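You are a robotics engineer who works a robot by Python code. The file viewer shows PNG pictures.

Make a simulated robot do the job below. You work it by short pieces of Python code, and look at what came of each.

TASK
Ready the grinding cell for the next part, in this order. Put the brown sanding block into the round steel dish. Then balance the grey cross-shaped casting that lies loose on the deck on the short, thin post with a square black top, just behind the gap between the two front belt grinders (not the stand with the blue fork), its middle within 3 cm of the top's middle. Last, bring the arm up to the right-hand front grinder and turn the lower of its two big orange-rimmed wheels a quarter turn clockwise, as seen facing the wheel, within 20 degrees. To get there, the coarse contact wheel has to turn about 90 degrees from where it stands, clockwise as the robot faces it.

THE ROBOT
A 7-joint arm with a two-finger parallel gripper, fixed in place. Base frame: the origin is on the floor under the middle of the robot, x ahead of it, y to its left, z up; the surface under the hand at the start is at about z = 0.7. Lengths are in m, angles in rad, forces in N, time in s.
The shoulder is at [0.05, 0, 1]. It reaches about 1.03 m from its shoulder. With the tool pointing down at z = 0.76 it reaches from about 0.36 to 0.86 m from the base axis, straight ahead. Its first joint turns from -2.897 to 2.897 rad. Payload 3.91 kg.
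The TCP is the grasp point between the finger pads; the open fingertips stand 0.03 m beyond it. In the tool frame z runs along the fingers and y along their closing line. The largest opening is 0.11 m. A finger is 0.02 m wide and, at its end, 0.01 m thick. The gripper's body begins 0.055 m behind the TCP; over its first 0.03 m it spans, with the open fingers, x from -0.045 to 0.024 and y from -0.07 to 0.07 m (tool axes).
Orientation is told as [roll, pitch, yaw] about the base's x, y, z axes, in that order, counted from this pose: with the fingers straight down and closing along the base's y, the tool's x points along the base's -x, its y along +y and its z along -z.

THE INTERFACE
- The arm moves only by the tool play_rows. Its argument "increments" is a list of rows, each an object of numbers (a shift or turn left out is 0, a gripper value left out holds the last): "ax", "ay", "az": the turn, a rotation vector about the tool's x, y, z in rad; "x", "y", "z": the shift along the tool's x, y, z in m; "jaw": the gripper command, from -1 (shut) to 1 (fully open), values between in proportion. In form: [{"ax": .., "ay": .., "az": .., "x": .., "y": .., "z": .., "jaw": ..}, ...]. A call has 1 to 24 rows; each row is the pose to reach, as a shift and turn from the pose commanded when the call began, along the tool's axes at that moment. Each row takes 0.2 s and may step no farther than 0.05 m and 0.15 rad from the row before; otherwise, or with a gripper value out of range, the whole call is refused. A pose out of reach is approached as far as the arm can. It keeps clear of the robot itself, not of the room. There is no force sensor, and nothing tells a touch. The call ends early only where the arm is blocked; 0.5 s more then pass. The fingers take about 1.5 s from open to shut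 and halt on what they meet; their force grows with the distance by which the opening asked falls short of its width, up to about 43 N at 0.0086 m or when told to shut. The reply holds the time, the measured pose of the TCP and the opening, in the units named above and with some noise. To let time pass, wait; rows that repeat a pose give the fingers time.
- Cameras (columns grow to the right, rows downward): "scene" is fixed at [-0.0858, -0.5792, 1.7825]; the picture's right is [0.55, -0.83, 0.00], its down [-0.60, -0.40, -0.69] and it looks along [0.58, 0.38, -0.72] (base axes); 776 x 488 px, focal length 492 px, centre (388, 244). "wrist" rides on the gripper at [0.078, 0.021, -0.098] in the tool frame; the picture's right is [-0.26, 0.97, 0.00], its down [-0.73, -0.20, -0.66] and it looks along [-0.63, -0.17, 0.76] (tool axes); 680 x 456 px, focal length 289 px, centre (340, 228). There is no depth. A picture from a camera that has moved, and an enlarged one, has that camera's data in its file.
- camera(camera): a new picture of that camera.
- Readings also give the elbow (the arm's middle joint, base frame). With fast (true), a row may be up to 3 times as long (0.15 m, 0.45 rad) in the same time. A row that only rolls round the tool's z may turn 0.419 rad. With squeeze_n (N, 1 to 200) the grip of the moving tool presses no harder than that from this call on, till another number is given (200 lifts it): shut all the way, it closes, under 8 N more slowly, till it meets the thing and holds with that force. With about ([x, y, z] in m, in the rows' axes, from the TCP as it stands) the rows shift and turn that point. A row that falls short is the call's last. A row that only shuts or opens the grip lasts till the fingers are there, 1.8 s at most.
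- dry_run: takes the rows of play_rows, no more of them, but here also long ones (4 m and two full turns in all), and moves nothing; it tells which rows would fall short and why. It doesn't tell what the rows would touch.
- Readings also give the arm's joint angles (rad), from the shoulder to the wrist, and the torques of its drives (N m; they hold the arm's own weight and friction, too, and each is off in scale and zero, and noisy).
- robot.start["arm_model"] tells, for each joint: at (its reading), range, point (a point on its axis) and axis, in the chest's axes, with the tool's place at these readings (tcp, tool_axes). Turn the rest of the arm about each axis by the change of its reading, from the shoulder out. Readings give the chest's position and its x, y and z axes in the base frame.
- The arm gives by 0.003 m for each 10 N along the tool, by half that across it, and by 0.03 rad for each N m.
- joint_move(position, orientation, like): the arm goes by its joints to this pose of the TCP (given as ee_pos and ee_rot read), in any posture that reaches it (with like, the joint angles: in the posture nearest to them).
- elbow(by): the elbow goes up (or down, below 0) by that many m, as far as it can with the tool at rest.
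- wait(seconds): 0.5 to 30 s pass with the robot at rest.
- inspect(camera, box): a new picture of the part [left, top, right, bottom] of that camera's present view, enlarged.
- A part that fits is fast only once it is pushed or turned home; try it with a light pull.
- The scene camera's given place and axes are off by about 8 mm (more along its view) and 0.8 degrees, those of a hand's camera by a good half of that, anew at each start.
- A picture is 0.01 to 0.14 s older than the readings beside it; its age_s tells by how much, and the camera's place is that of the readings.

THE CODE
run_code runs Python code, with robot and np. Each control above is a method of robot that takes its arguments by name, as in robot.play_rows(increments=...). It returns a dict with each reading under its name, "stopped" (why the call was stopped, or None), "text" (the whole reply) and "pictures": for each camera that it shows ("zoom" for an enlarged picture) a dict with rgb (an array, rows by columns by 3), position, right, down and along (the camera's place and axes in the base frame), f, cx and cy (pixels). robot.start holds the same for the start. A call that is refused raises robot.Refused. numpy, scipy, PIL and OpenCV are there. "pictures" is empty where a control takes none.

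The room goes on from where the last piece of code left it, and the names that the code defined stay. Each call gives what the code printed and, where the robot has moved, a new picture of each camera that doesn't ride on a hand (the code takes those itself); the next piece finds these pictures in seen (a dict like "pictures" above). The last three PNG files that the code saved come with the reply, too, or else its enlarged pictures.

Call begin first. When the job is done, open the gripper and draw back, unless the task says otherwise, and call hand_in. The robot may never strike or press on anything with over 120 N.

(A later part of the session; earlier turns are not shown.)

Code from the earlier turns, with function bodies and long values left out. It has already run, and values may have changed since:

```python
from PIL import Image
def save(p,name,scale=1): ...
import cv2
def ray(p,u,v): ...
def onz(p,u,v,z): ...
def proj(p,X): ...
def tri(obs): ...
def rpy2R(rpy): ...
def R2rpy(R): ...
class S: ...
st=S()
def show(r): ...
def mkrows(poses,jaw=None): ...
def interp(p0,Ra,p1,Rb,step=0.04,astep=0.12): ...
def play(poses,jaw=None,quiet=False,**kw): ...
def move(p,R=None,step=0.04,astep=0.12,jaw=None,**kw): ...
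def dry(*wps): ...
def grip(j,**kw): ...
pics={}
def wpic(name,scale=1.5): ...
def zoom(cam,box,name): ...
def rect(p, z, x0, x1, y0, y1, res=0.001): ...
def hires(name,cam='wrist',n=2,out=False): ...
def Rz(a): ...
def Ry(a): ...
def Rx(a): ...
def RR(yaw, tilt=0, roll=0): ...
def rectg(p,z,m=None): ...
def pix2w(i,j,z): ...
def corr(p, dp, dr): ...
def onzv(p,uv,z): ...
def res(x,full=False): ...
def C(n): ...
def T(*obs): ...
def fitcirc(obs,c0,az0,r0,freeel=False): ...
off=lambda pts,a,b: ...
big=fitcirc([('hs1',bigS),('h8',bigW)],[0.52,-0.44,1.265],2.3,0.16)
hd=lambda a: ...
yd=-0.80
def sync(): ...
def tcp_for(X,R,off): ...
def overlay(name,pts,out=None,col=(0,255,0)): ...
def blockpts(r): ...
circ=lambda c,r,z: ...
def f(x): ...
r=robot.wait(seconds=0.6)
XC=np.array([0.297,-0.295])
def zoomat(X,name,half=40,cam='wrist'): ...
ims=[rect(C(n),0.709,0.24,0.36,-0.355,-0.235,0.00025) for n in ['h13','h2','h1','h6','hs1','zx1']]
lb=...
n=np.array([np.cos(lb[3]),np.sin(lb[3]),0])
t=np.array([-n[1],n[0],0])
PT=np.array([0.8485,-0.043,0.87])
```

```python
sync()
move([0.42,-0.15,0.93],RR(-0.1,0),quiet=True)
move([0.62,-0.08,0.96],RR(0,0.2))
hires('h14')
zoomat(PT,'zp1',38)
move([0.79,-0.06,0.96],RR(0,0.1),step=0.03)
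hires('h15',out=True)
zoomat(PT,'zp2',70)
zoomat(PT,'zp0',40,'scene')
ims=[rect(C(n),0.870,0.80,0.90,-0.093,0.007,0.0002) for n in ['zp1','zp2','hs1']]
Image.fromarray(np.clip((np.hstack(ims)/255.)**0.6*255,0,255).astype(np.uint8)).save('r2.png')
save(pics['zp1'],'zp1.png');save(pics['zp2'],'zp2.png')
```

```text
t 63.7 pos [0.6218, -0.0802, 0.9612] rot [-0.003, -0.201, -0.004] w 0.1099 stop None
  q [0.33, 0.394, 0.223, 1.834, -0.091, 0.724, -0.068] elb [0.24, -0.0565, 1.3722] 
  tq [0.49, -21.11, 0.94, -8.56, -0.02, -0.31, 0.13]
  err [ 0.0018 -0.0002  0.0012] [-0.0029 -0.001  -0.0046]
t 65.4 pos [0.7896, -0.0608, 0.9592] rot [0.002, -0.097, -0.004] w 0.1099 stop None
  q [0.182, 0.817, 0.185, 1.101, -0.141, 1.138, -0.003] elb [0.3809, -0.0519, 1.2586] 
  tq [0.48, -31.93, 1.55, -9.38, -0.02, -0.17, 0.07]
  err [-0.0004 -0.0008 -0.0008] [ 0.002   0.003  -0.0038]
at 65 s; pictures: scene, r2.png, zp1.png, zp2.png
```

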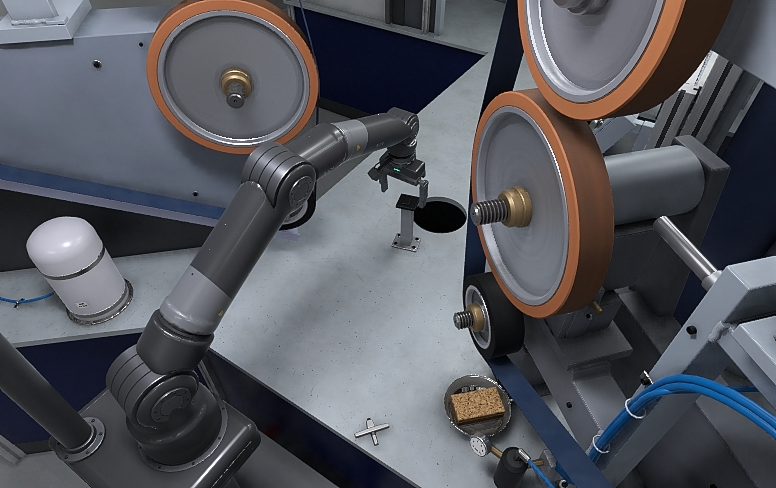

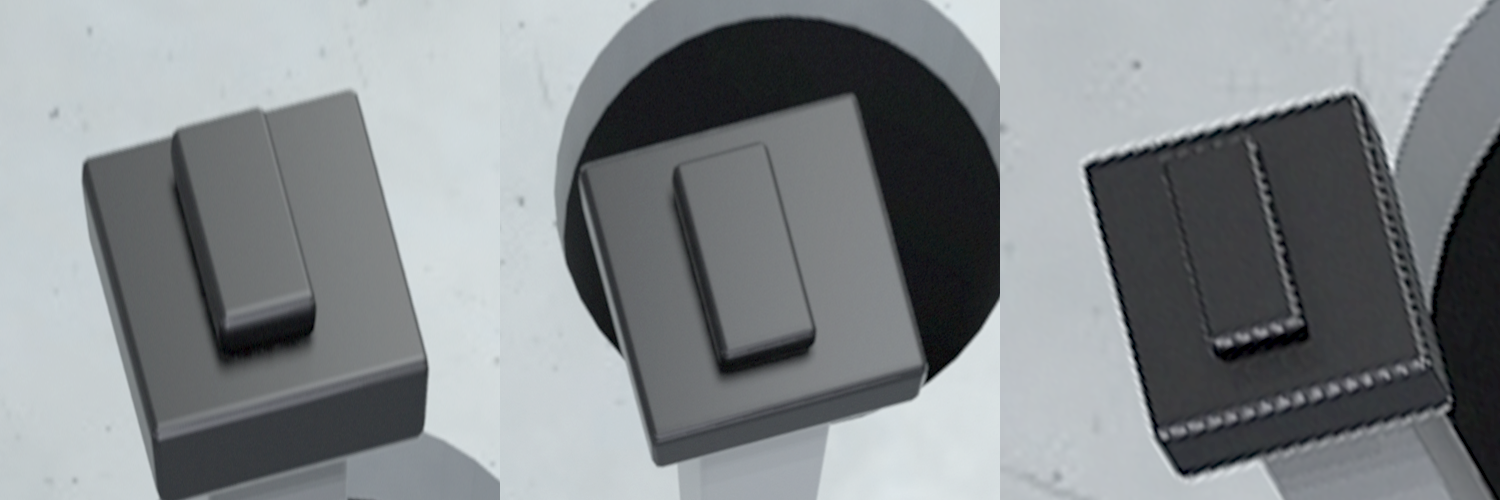

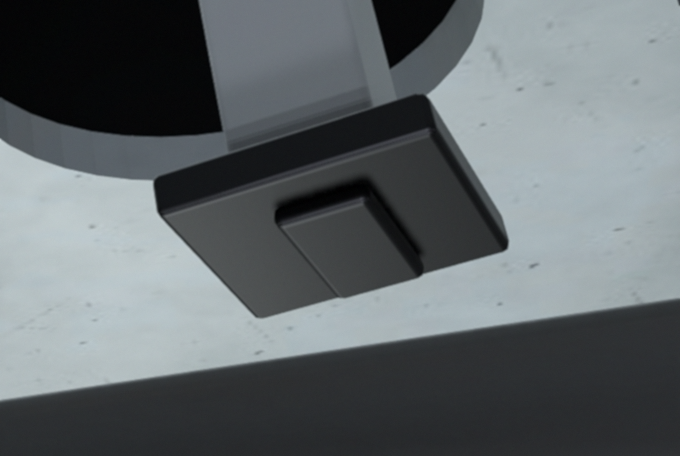

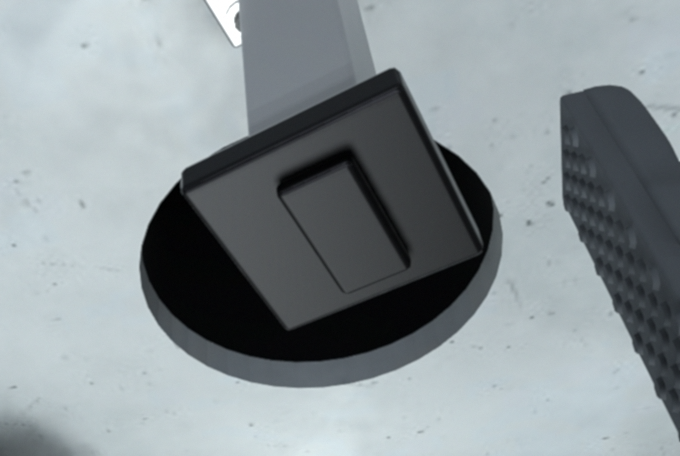

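```python
print('pad',T(('zp1',366,197),('zp2',347,161)),T(('zp1',281,225),('zp2',282,196)),T(('zp1',341,296),('zp2',346,292)),T(('zp1',420,275),('zp2',407,267)))
print('plate',T(('zp1',433,128),('zp2',398,86)),T(('zp1',163,216),('zp2',184,192)),T(('zp1',259,317),('zp2',288,329)),T(('zp1',506,248),('zp2',482,251)))
sync()
move([0.55,-0.1,0.96],RR(0,0),quiet=True)
move([0.36,-0.22,0.88],RR(0.5,0),quiet=True)
XC=np.array([0.2922,-0.2905]); xy=0.885
sync()
move(np.r_[XC,0.78],RR(xy,0),step=0.03)
sync(); move(np.r_[XC,0.78],RR(xy,0))
hires('h16',out=True)
zoomat(np.r_[XC,0.705],'zx2',80)
ims=[rect(C(n),0.711,0.24,0.36,-0.355,-0.235,0.00025) for n in ['h16','h13','hs1']]
Image.fromarray(np.hstack(ims[:3])).save('r2.png')
```

```text
pad (array([ 0.8239, -0.0382,  0.8758]), [2.3078032002672888e-06, 2.3078032002862386e-06]) (array([ 0.8301, -0.0549,  0.8754]), [0.00027608203612879075, 0.0002760820361287831]) (array([ 0.8653, -0.0454,  0.8757]), [0.00021155452831577142, 0.0002115545283157619]) (array([ 0.8603, -0.0289,  0.8762]), [7.078308897035227e-05, 7.078308897040169e-05])
plate (array([ 0.8108, -0.0241,  0.8709]), [0.00010841267137652164, 0.00010841267137654131]) (array([ 0.8255, -0.0775,  0.8716]), [0.00015886195721995572, 0.00015886195721991696]) (array([ 0.8803, -0.0635,  0.8704]), [0.00018150796725904382, 0.00018150796725901656]) (array([ 0.8654, -0.0096,  0.8708]), [0.0003475231615343557, 0.00034752316153436176])
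t 70.6 pos [0.2927, -0.2888, 0.7823] rot [0.003, 0.007, 0.894] w 0.1099 stop None
  q [0.995, 0.464, 0.136, 2.382, -0.227, 0.305, -1.548] elb [0.1766, -0.1849, 1.3577] 
  tq [0.04, -18.4, 0.39, -3.5, -0.17, -0.02, 0.07]
  err [0.0005 0.0017 0.0023] [-0.0035  0.0067  0.009 ]
t 71.0 pos [0.2915, -0.2919, 0.7807] rot [-0.002, -0.003, 0.885] w 0.1099 stop None
  q [1.014, 0.473, 0.147, 2.381, -0.22, 0.3, -1.557] elb [0.1733, -0.1902, 1.3524] 
  tq [0.33, -18.11, 0.82, -3.68, 0.01, -0.07, 0.04]
  err [-0.0007 -0.0014  0.0007] [ 0.0011 -0.0034 -0.    ]
at 71 s; pictures: scene, h16.png, zx2.png, r2.png
```

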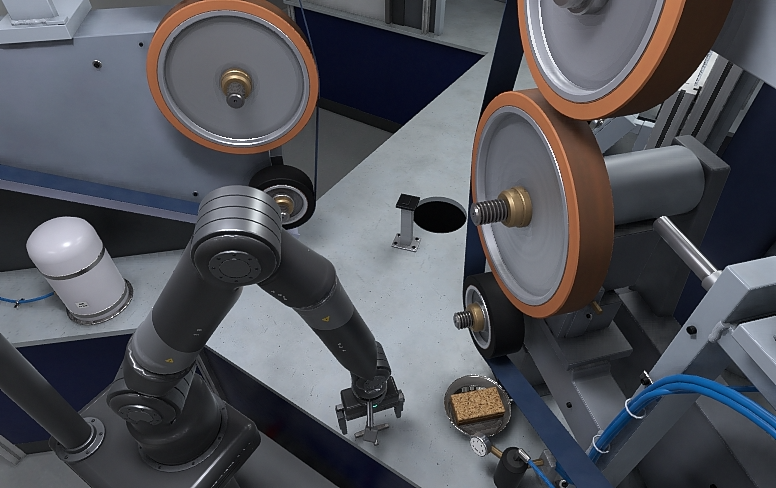

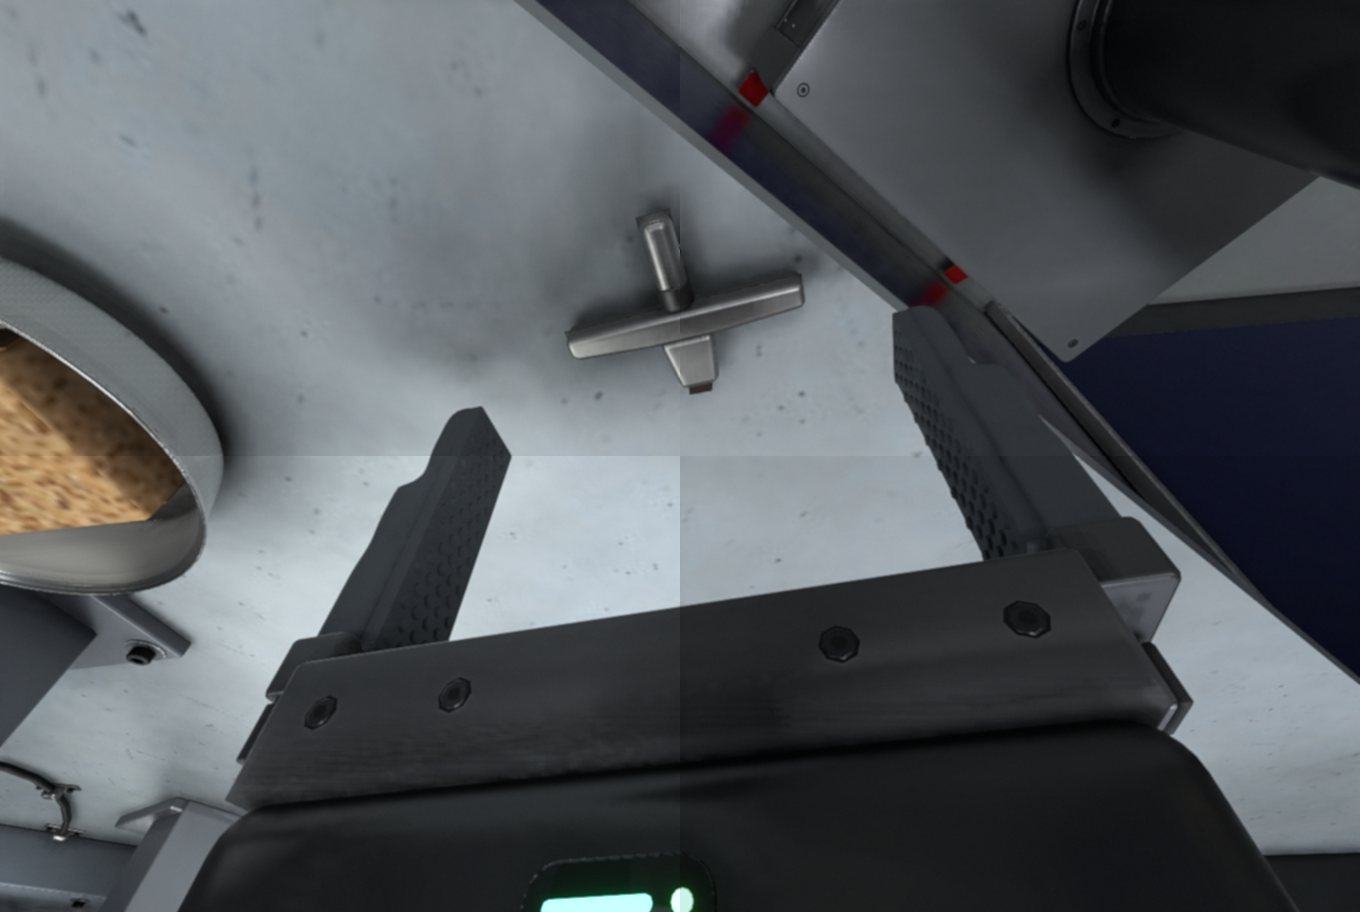

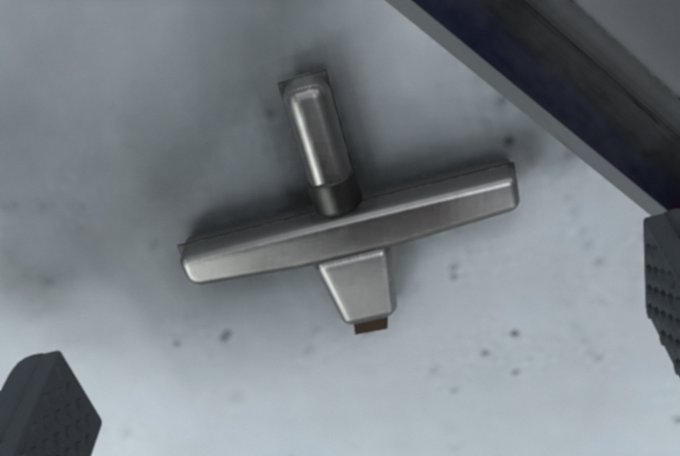

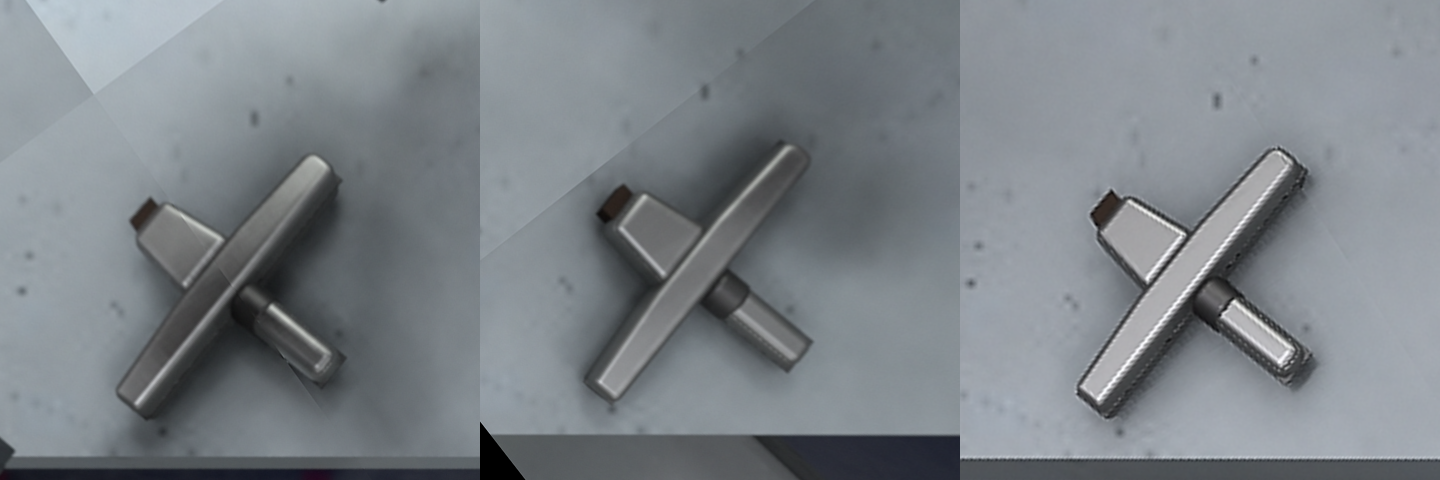

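```python
XC=np.array([0.2912,-0.291])
sync(); move(np.r_[XC,0.745],RR(xy,0),step=0.012,jaw=0.8)
sync(); move(np.r_[XC,0.7325],RR(xy,0),step=0.005)
zoomat(np.r_[XC,0.705],'zx3',100)
zoomat(np.r_[XC,0.705],'zx0',40,'scene')
pm=np.array(st.last['ee_pos']);Rm=rpy2R(st.last['ee_rot'])
im=rect(C('zx3'),0.7115,0.24,0.36,-0.355,-0.235,0.00025).copy()
for t in [(0,0.05,0),(0,-0.05,0),(0,0,0)]:
    X=pm+Rm@t; cv2.circle(im,(int((-0.235-X[1])/0.00025),int((0.36-X[0])/0.00025)),3,(0,255,0),-1)
Image.fromarray(im).save('r2.png')
```

```text
t 72.2 pos [0.289, -0.2924, 0.7443] rot [-0.008, 0.0, 0.877] w 0.0991 stop None
  q [0.969, 0.565, 0.093, 2.379, -0.248, 0.197, -1.524] elb [0.1974, -0.2107, 1.3304] 
  tq [0.07, -19.71, -0.04, -2.68, 0.0, -0.04, 0.15]
  err [-0.0022 -0.0014 -0.0007] [-0.0051 -0.0062 -0.008 ]
t 73.2 pos [0.2926, -0.2908, 0.7309] rot [0.002, 0.006, 0.886] w 0.0991 stop None
  q [0.935, 0.602, 0.07, 2.365, -0.257, 0.183, -1.51] elb [0.213, -0.2145, 1.3229] 
  tq [0.63, -19.66, 0.37, -2.36, -0.1, -0.11, 0.04]
  err [ 0.0014  0.0002 -0.0016] [-0.0034  0.0053  0.001 ]
at 73 s; pictures: scene, zx3.png, zx0.png, r2.png
```

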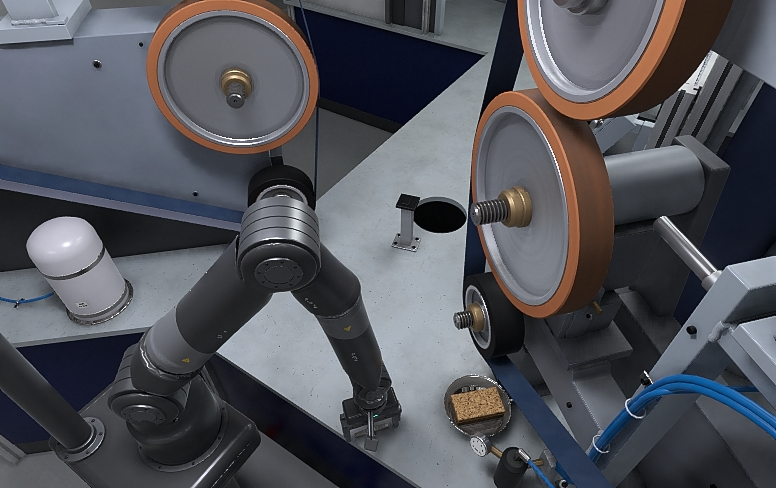

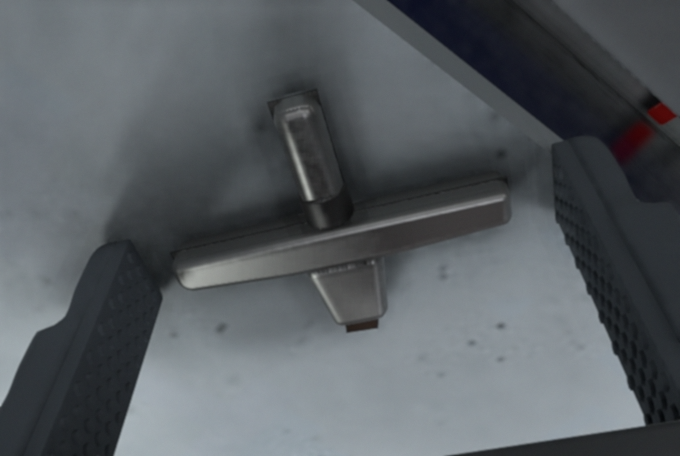

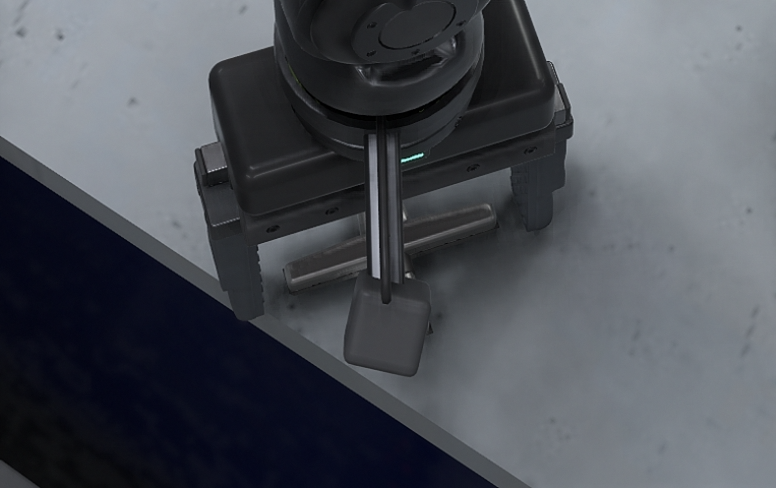

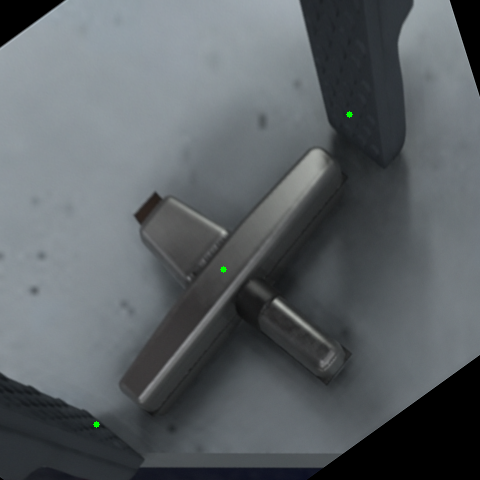

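```python
r=grip(-1,squeeze_n=20)
r=robot.wait(seconds=0.6); show(r); st.last=r
Xp=np.array(r['ee_pos']);XR=rpy2R(r['ee_rot'])
zoom('wrist',[200,110,500,310],'zx4')
sync(); move(st.p+[0,0,0.035],st.R,step=0.009)
zoom('wrist',[200,110,500,310],'zx5')
zoomat(np.r_[XC,0.73],'zx0',40,'scene')
```

```text
t 75.2 pos [0.2924, -0.2904, 0.7309] rot [0.005, 0.009, 0.884] w 0.0797 stop None
  q [0.934, 0.602, 0.07, 2.367, -0.258, 0.183, -1.508] elb [0.213, -0.2145, 1.3229] 
  tq [-0.35, -19.17, 0.26, -2.83, -0.02, 0.09, 0.14]
t 75.8 pos [0.2924, -0.2904, 0.7309] rot [0.005, 0.009, 0.884] w 0.0796 stop None
  q [0.934, 0.602, 0.07, 2.367, -0.258, 0.183, -1.508] elb [0.213, -0.2145, 1.3229] 
  tq [0.4, -19.33, 0.39, -2.72, -0.05, -0.07, 0.07]
t 77.1 pos [0.2918, -0.2877, 0.7694] rot [0.003, 0.005, 0.885] w 0.0796 stop None
  q [0.981, 0.503, 0.12, 2.382, -0.243, 0.271, -1.527] elb [0.186, -0.1925, 1.3522] 
  tq [-0.21, -18.62, 0.37, -3.77, 0.02, -0.1, 0.09]
  err [-0.0006  0.0027  0.0035] [ 0.0018 -0.0041  0.001 ]
at 77 s; pictures: scene, zx4.png, zx5.png, zx0.png
```

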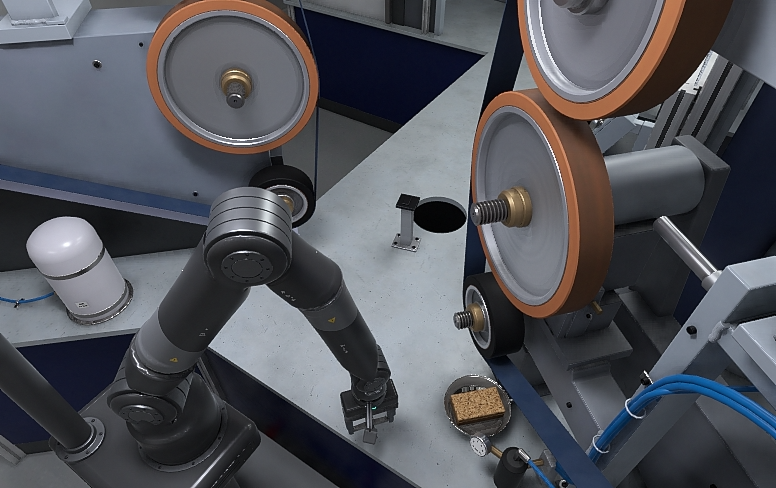

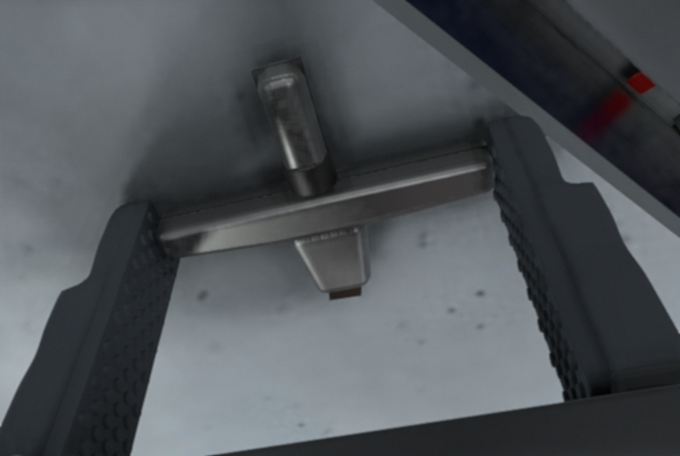

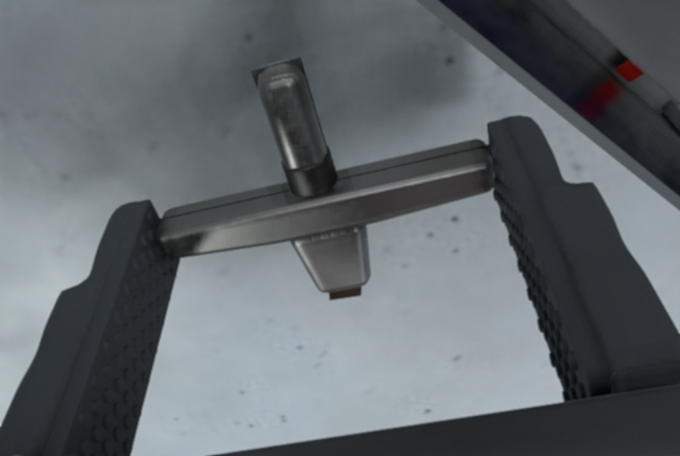

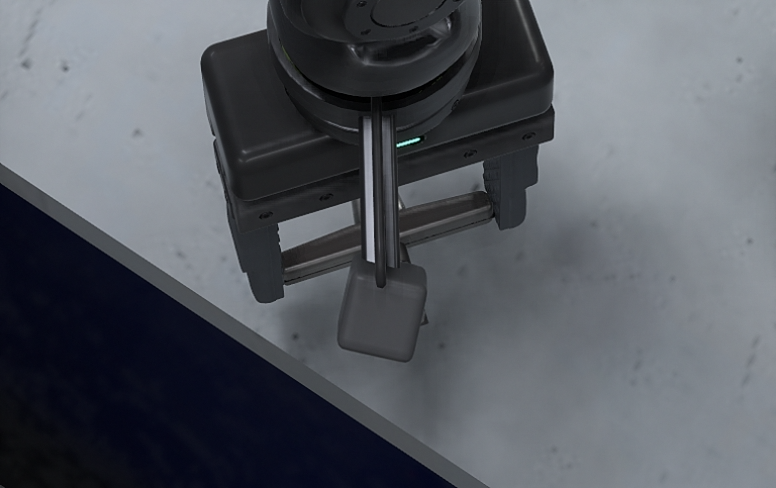

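```python
sync()
move([0.33,-0.25,0.85],RR(0.8,0),step=0.025,quiet=True)
move([0.48,-0.12,0.94],RR(0.26,0),step=0.03,quiet=True)
zoom('wrist',[200,110,500,310],'zx6')
PC=np.array([0.846,-0.0435]); Rp=RR(0.26,0)
sync(); move([0.78,-0.055,0.945],Rp,step=0.03)
sync(); move(np.r_[PC,0.933],Rp,step=0.015)
zoom('wrist',[200,110,500,310],'zx7')
zoomat(np.r_[PC,0.89],'zx0',40,'scene')
```

```text
t 83.2 pos [0.779, -0.0553, 0.9462] rot [0.005, -0.002, 0.261] w 0.0796 stop None
  q [0.194, 0.857, 0.232, 1.066, -0.18, 1.236, -0.243] elb [0.3897, -0.0604, 1.2475] 
  tq [0.71, -32.67, 2.05, -9.75, 0.03, -0.08, 0.1]
  err [-0.001  -0.0003  0.0012] [ 0.0053 -0.0006  0.001 ]
t 84.6 pos [0.8464, -0.0419, 0.9303] rot [-0.003, -0.003, 0.262] w 0.0796 stop None
  q [0.113, 1.119, 0.215, 0.592, -0.195, 1.44, -0.258] elb [0.4443, -0.0364, 1.1487] 
  tq [1.02, -36.33, 1.18, -9.84, -0.14, -0.05, 0.13]
  err [ 0.0004  0.0016 -0.0027] [-0.0021 -0.0037  0.002 ]
at 85 s; pictures: scene, zx6.png, zx7.png, zx0.png
```

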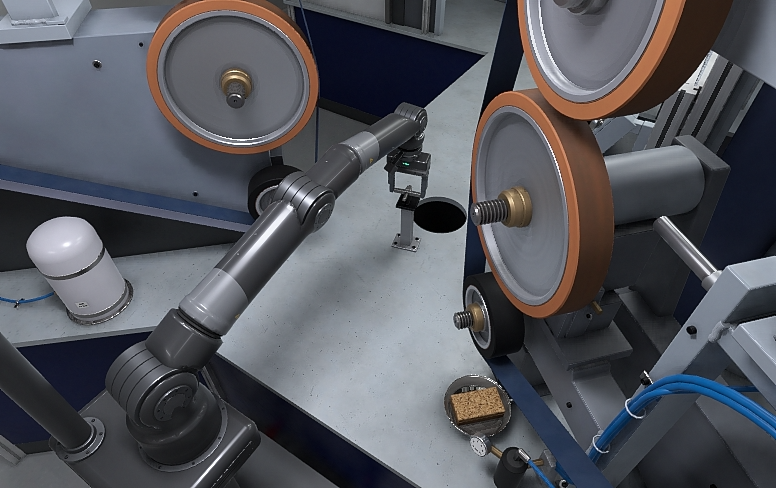

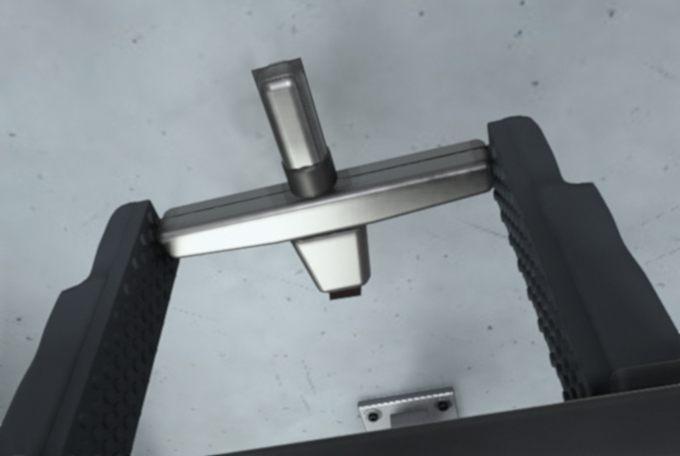

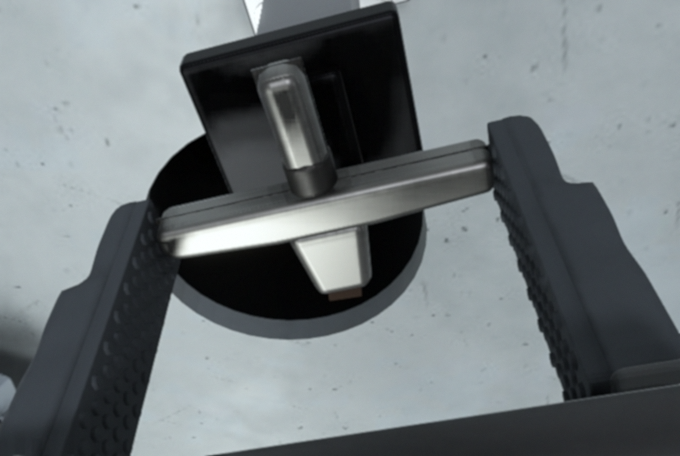

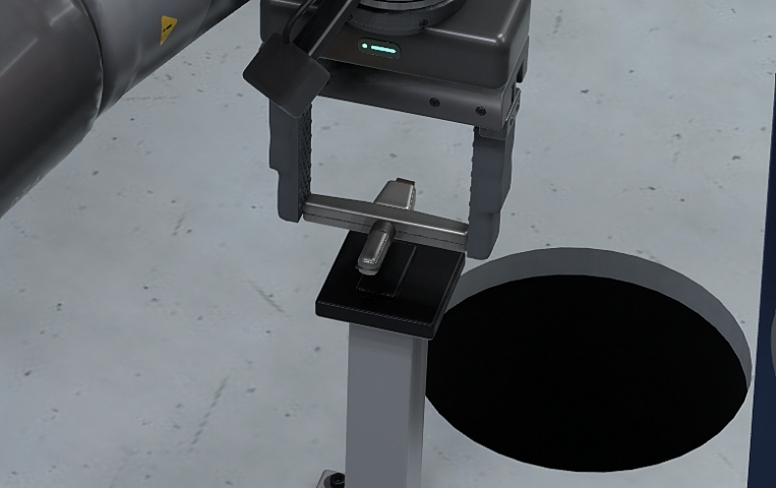

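```python
a=onz(C('zx7'),183,69,0.871);b=onz(C('zx7'),397,15,0.871);print(a,b,np.linalg.norm(a-b),(a+b)/2+0.028*hd(0.26))
sync(); move(np.r_[PC,0.915],Rp,step=0.005)
zoom('wrist',[200,110,500,310],'zx7')
zoomat(np.r_[PC,0.88],'zx0',25,'scene')
```

```text
[ 0.827  -0.0783  0.871 ] [ 0.8129 -0.0244  0.871 ] 0.05570928774072886 [ 0.8471 -0.0442  0.871 ]
t 85.7 pos [0.8442, -0.0424, 0.915] rot [-0.003, -0.003, 0.262] w 0.0796 stop None
  q [0.119, 1.122, 0.213, 0.623, -0.195, 1.405, -0.257] elb [0.4418, -0.0412, 1.15] 
  tq [0.69, -36.13, 1.41, -10.23, 0.02, -0.03, 0.05]
  err [-0.0018  0.0011  0.    ] [-0.0021 -0.0037  0.002 ]
at 86 s; pictures: scene, zx7.png, zx0.png
```

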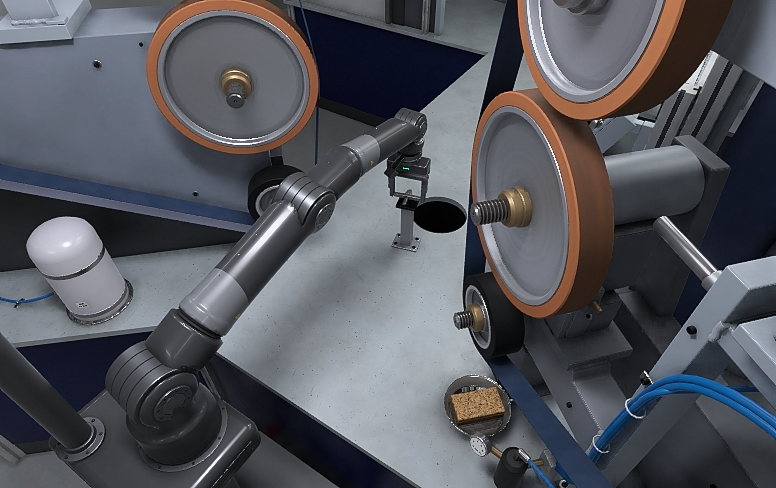

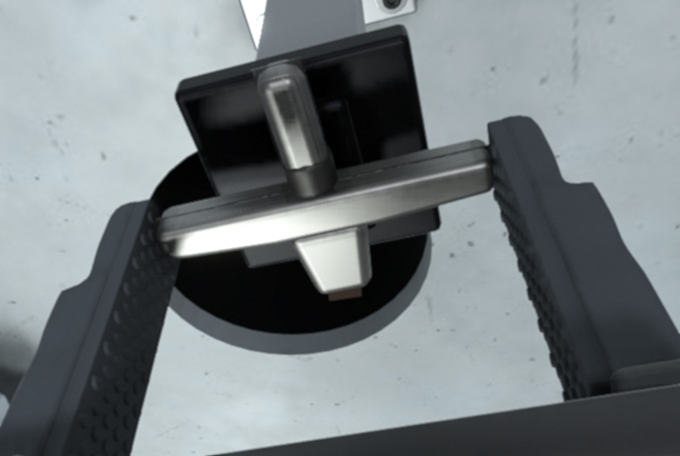

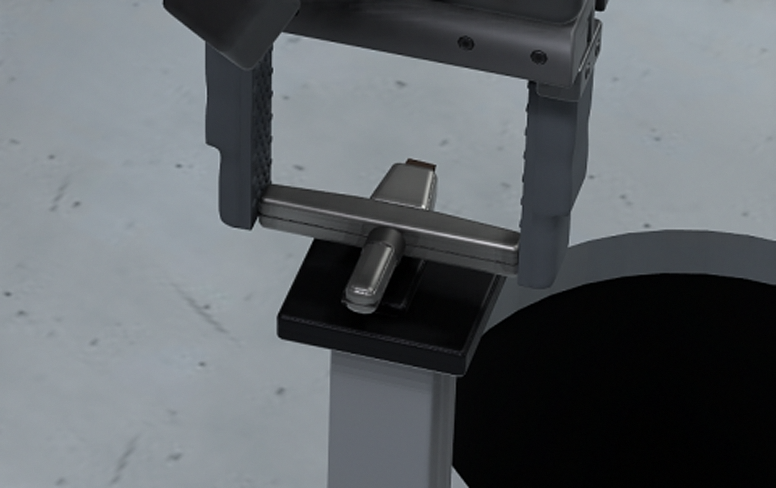

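```python
move(st.p+[0.003,-0.0015,-0.003],Rp)
base=np.array(st.last['joint torques'])
for k in range(6):
    r=move(st.p+[0,0,-0.0015],Rp,quiet=True)
    tq=np.array(r['joint torques']); print(st.p,r['ee_pos'],tq-base)
    if tq[1]-base[1]>2.5 or r['ee_pos'][2]<0.9055: break
zoom('wrist',[200,110,500,310],'zx7')
zoomat(np.r_[PC,0.88],'zx0',25,'scene')
```

```text
t 86.3 pos [0.8476, -0.0461, 0.9134] rot [-0.003, -0.003, 0.262] w 0.0796 stop None
  q [0.117, 1.138, 0.213, 0.595, -0.195, 1.415, -0.26] elb [0.4462, -0.0378, 1.1423] 
  tq [-0.12, -35.87, 0.9, -9.64, -0.09, -0.1, 0.08]
  err [-0.0014 -0.0011  0.0014] [-0.0021 -0.0037  0.002 ]
[ 0.849  -0.045   0.9105] [0.8486, -0.0453, 0.9106] [ 0.5  -0.51  0.14 -0.64  0.06  0.02 -0.01]
[ 0.849 -0.045  0.909] [0.8489, -0.0444, 0.9092] [ 0.71 -0.89  0.43 -0.32  0.04  0.02  0.  ]
[ 0.849  -0.045   0.9075] [0.849, -0.0445, 0.9088] [ 0.69  2.01  0.28  0.33  0.13 -0.02 -0.04]
[ 0.849 -0.045  0.906] [0.849, -0.0445, 0.9087] [ 0.49  4.41  0.28  2.13  0.17 -0.12  0.02]
at 88 s; pictures: scene, zx7.png, zx0.png
```

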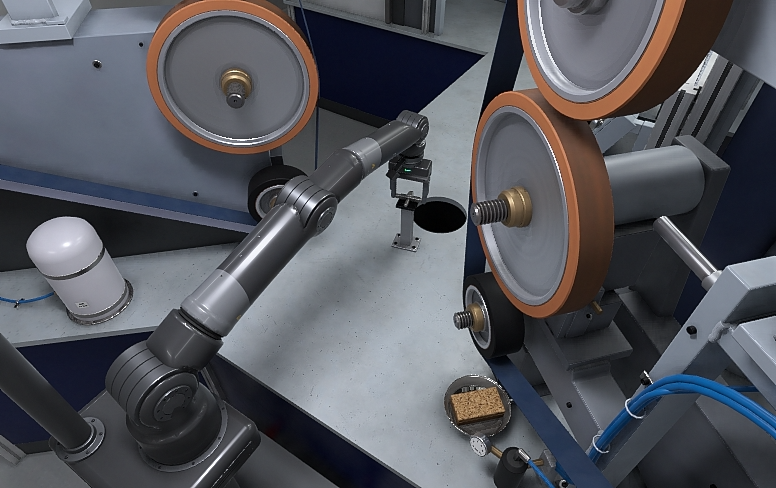

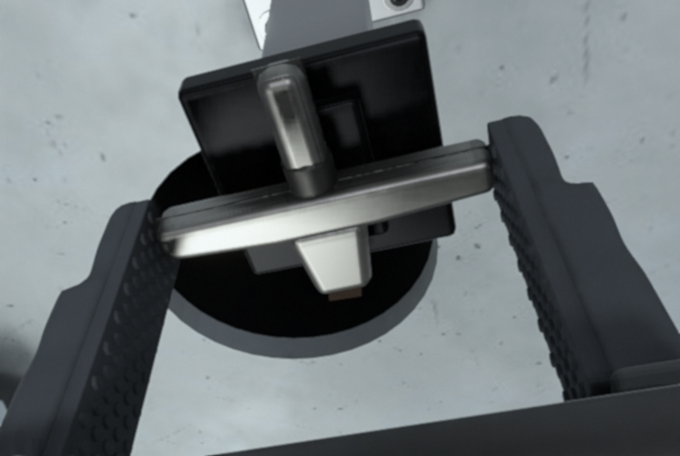

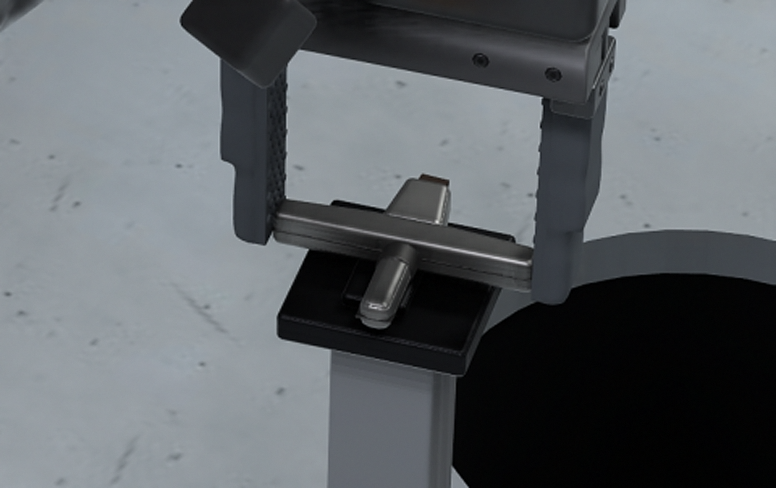

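```python
move(st.p+[0,0,0.0015],Rp)
grip(0.62)
r=robot.wait(seconds=0.5); st.last=r
grip(1.0)
r=robot.wait(seconds=0.8); st.last=r
zoom('wrist',[200,110,500,310],'zx7')
move(st.p+[-0.004,0,0.03],Rp,step=0.008)
move(st.p+[-0.05,-0.008,0.03],Rp,step=0.02)
zoomat(np.r_[PC,0.88],'zx8',60)
zoomat(np.r_[PC,0.88],'zx0',25,'scene')
```

```text
t 88.8 pos [0.849, -0.0445, 0.9087] rot [-0.001, -0.003, 0.262] w 0.0796 stop None
  q [0.117, 1.148, 0.213, 0.586, -0.195, 1.414, -0.262] elb [0.4464, -0.0392, 1.1378] 
  tq [-0.49, -34.37, 0.93, -9.11, -0.14, 0.09, 0.12]
  err [0.     0.0005 0.0012] [-0.0002 -0.0032  0.002 ]
t 89.6 pos [0.85, -0.0462, 0.9082] rot [0.0, -0.004, 0.254] w 0.0895 stop None
  q [0.117, 1.148, 0.211, 0.586, -0.194, 1.414, -0.253] elb [0.4464, -0.0392, 1.1378] 
  tq [0.08, -35.96, 1.26, -9.16, -0.04, -0.14, 0.07]
t 91.1 pos [0.8501, -0.0462, 0.908] rot [0.0, -0.004, 0.254] w 0.1102 stop None
  q [0.117, 1.15, 0.211, 0.586, -0.194, 1.414, -0.255] elb [0.446, -0.0386, 1.1344] 
  tq [0.1, -35.23, 1.34, -9.31, -0.05, -0.03, 0.08]
t 93.2 pos [0.8457, -0.0447, 0.9382] rot [0.0, -0.004, 0.254] w 0.1102 stop None
  q [0.115, 1.115, 0.211, 0.579, -0.19, 1.454, -0.255] elb [0.4408, -0.0372, 1.152] 
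  tq [0.02, -34.83, 1.23, -9.84, -0.02, 0.05, 0.03]
  err [0.0007 0.0003 0.0007] [ 0.001  -0.0039 -0.006 ]
t 94.3 pos [0.7955, -0.0522, 0.9687] rot [-0.001, -0.005, 0.254] w 0.1102 stop None
  q [0.169, 0.89, 0.218, 0.946, -0.175, 1.318, -0.243] elb [0.3965, -0.0494, 1.231] 
  tq [0.32, -31.62, 1.47, -9.72, 0.02, 0.06, 0.03]
  err [0.0005 0.0008 0.0012] [ 0.0003 -0.0051 -0.006 ]
at 94 s; pictures: scene, zx7.png, zx8.png, zx0.png
```

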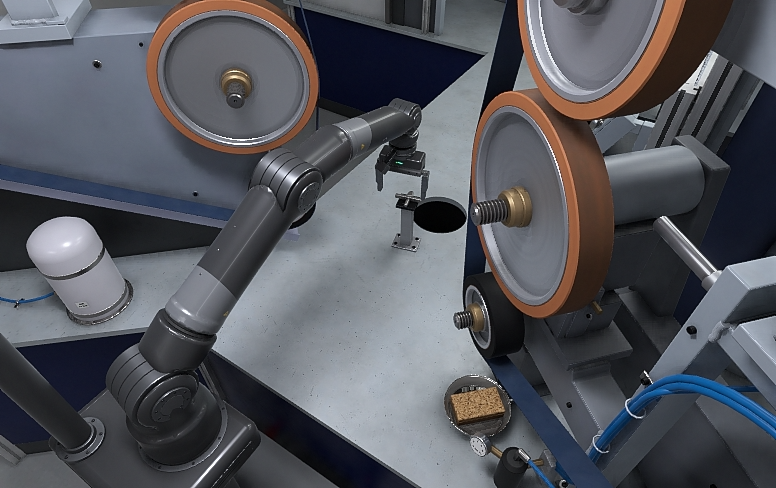

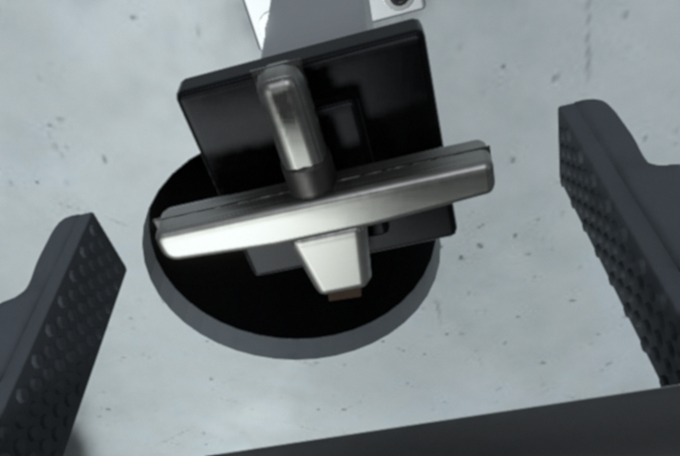

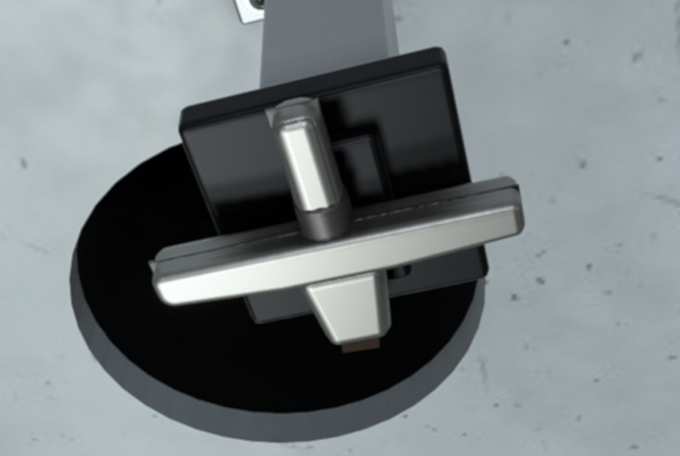

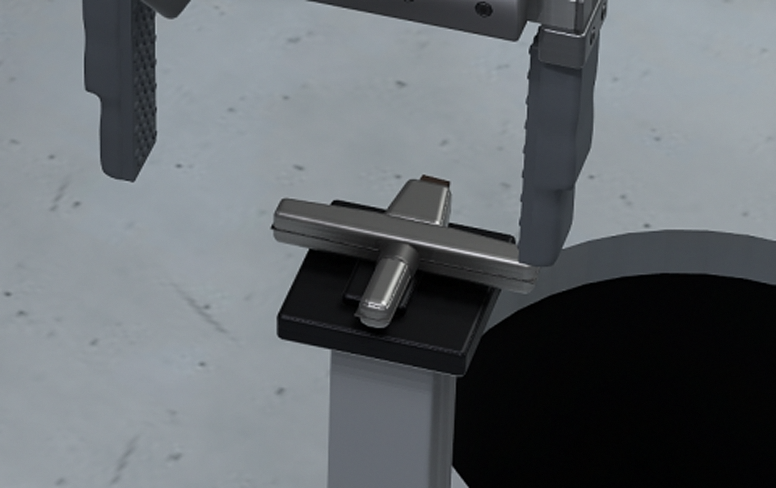

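```python
sync()
move([0.55,-0.08,1.02],RR(0,0),quiet=True)
move([0.40,-0.12,1.15],RR(-0.5,0.5))
W=big[:3].copy(); nW=np.array([np.cos(big[3]),np.sin(big[3]),0]); wy=big[3]-np.pi
Rw=RR(wy,np.pi/2); print(Rw,nW)
def Rwz(a): return Rw@Rz(a)
dry((W+0.2*nW,Rw),(W+0.12*nW,Rw),(W+0.025*nW,Rwz(-0.8)),(W+0.025*nW,Rwz(0.8)),(W+0.025*nW,Rwz(1.7)),(W+0.15*nW,Rwz(1.7)))
hires('hs2','scene',6)
Image.fromarray(pics['hs2']['rgb'][1050:1500,2780:3300]).resize((1040,900),Image.LANCZOS).save('c1.png')
```

```text
t 97.9 pos [0.3992, -0.121, 1.1529] rot [0.001, -0.499, -0.496] w 0.1102 stop None
  q [0.447, -0.393, 0.124, 2.234, -0.049, 0.805, 0.199] elb [-0.059, 0.0579, 1.4026] 
  tq [0.76, -2.21, -0.38, -10.02, -0.17, -0.52, 0.1]
  err [-0.0008 -0.001   0.0029] [0.0012 0.0005 0.0045]
[[-0.      0.6824  0.731 ]
 [ 0.      0.731  -0.6824]
 [-1.      0.     -0.    ]] [-0.731   0.6824  0.    ]
every row is in reach
at 98 s; pictures: scene, c1.png
```

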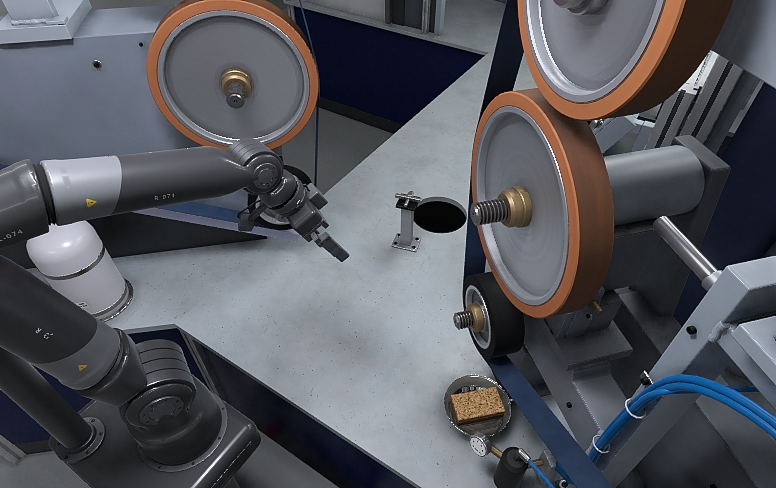

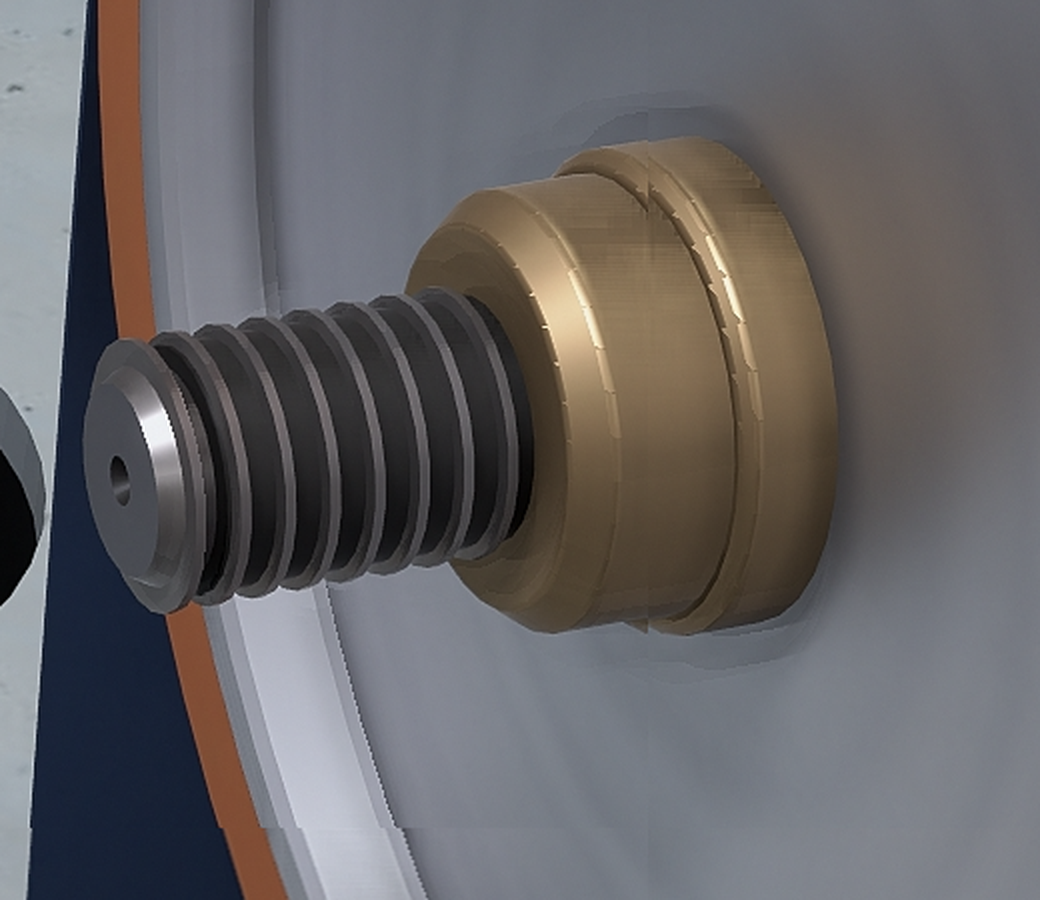

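```python
sync()
move(W+0.2*nW+[0,0,-0.02],RR(wy,1.2),quiet=True)
move(W+0.17*nW,Rw)
hires('f0',n=4)
Image.fromarray(pics['f0']['rgb']).resize((1360,912),Image.LANCZOS).save('f0.png')
zoomat(W+0.03*nW,'zf0',50)
```

```text
t 103.8 pos [0.3886, -0.3163, 1.2689] rot [-0.773, -1.564, 0.027] w 0.1102 stop None
  q [-0.44, -0.668, -0.78, 2.395, -2.374, 0.712, 1.997] elb [-0.1521, -0.1262, 1.3464] 
  tq [-0.2, 6.42, 4.58, -9.02, -0.87, 0.52, 0.14]
  err [ 0.0029 -0.0025 -0.0013] [-0.0002  0.0068  0.005 ]
at 104 s; pictures: scene, f0.png, zf0.png
```

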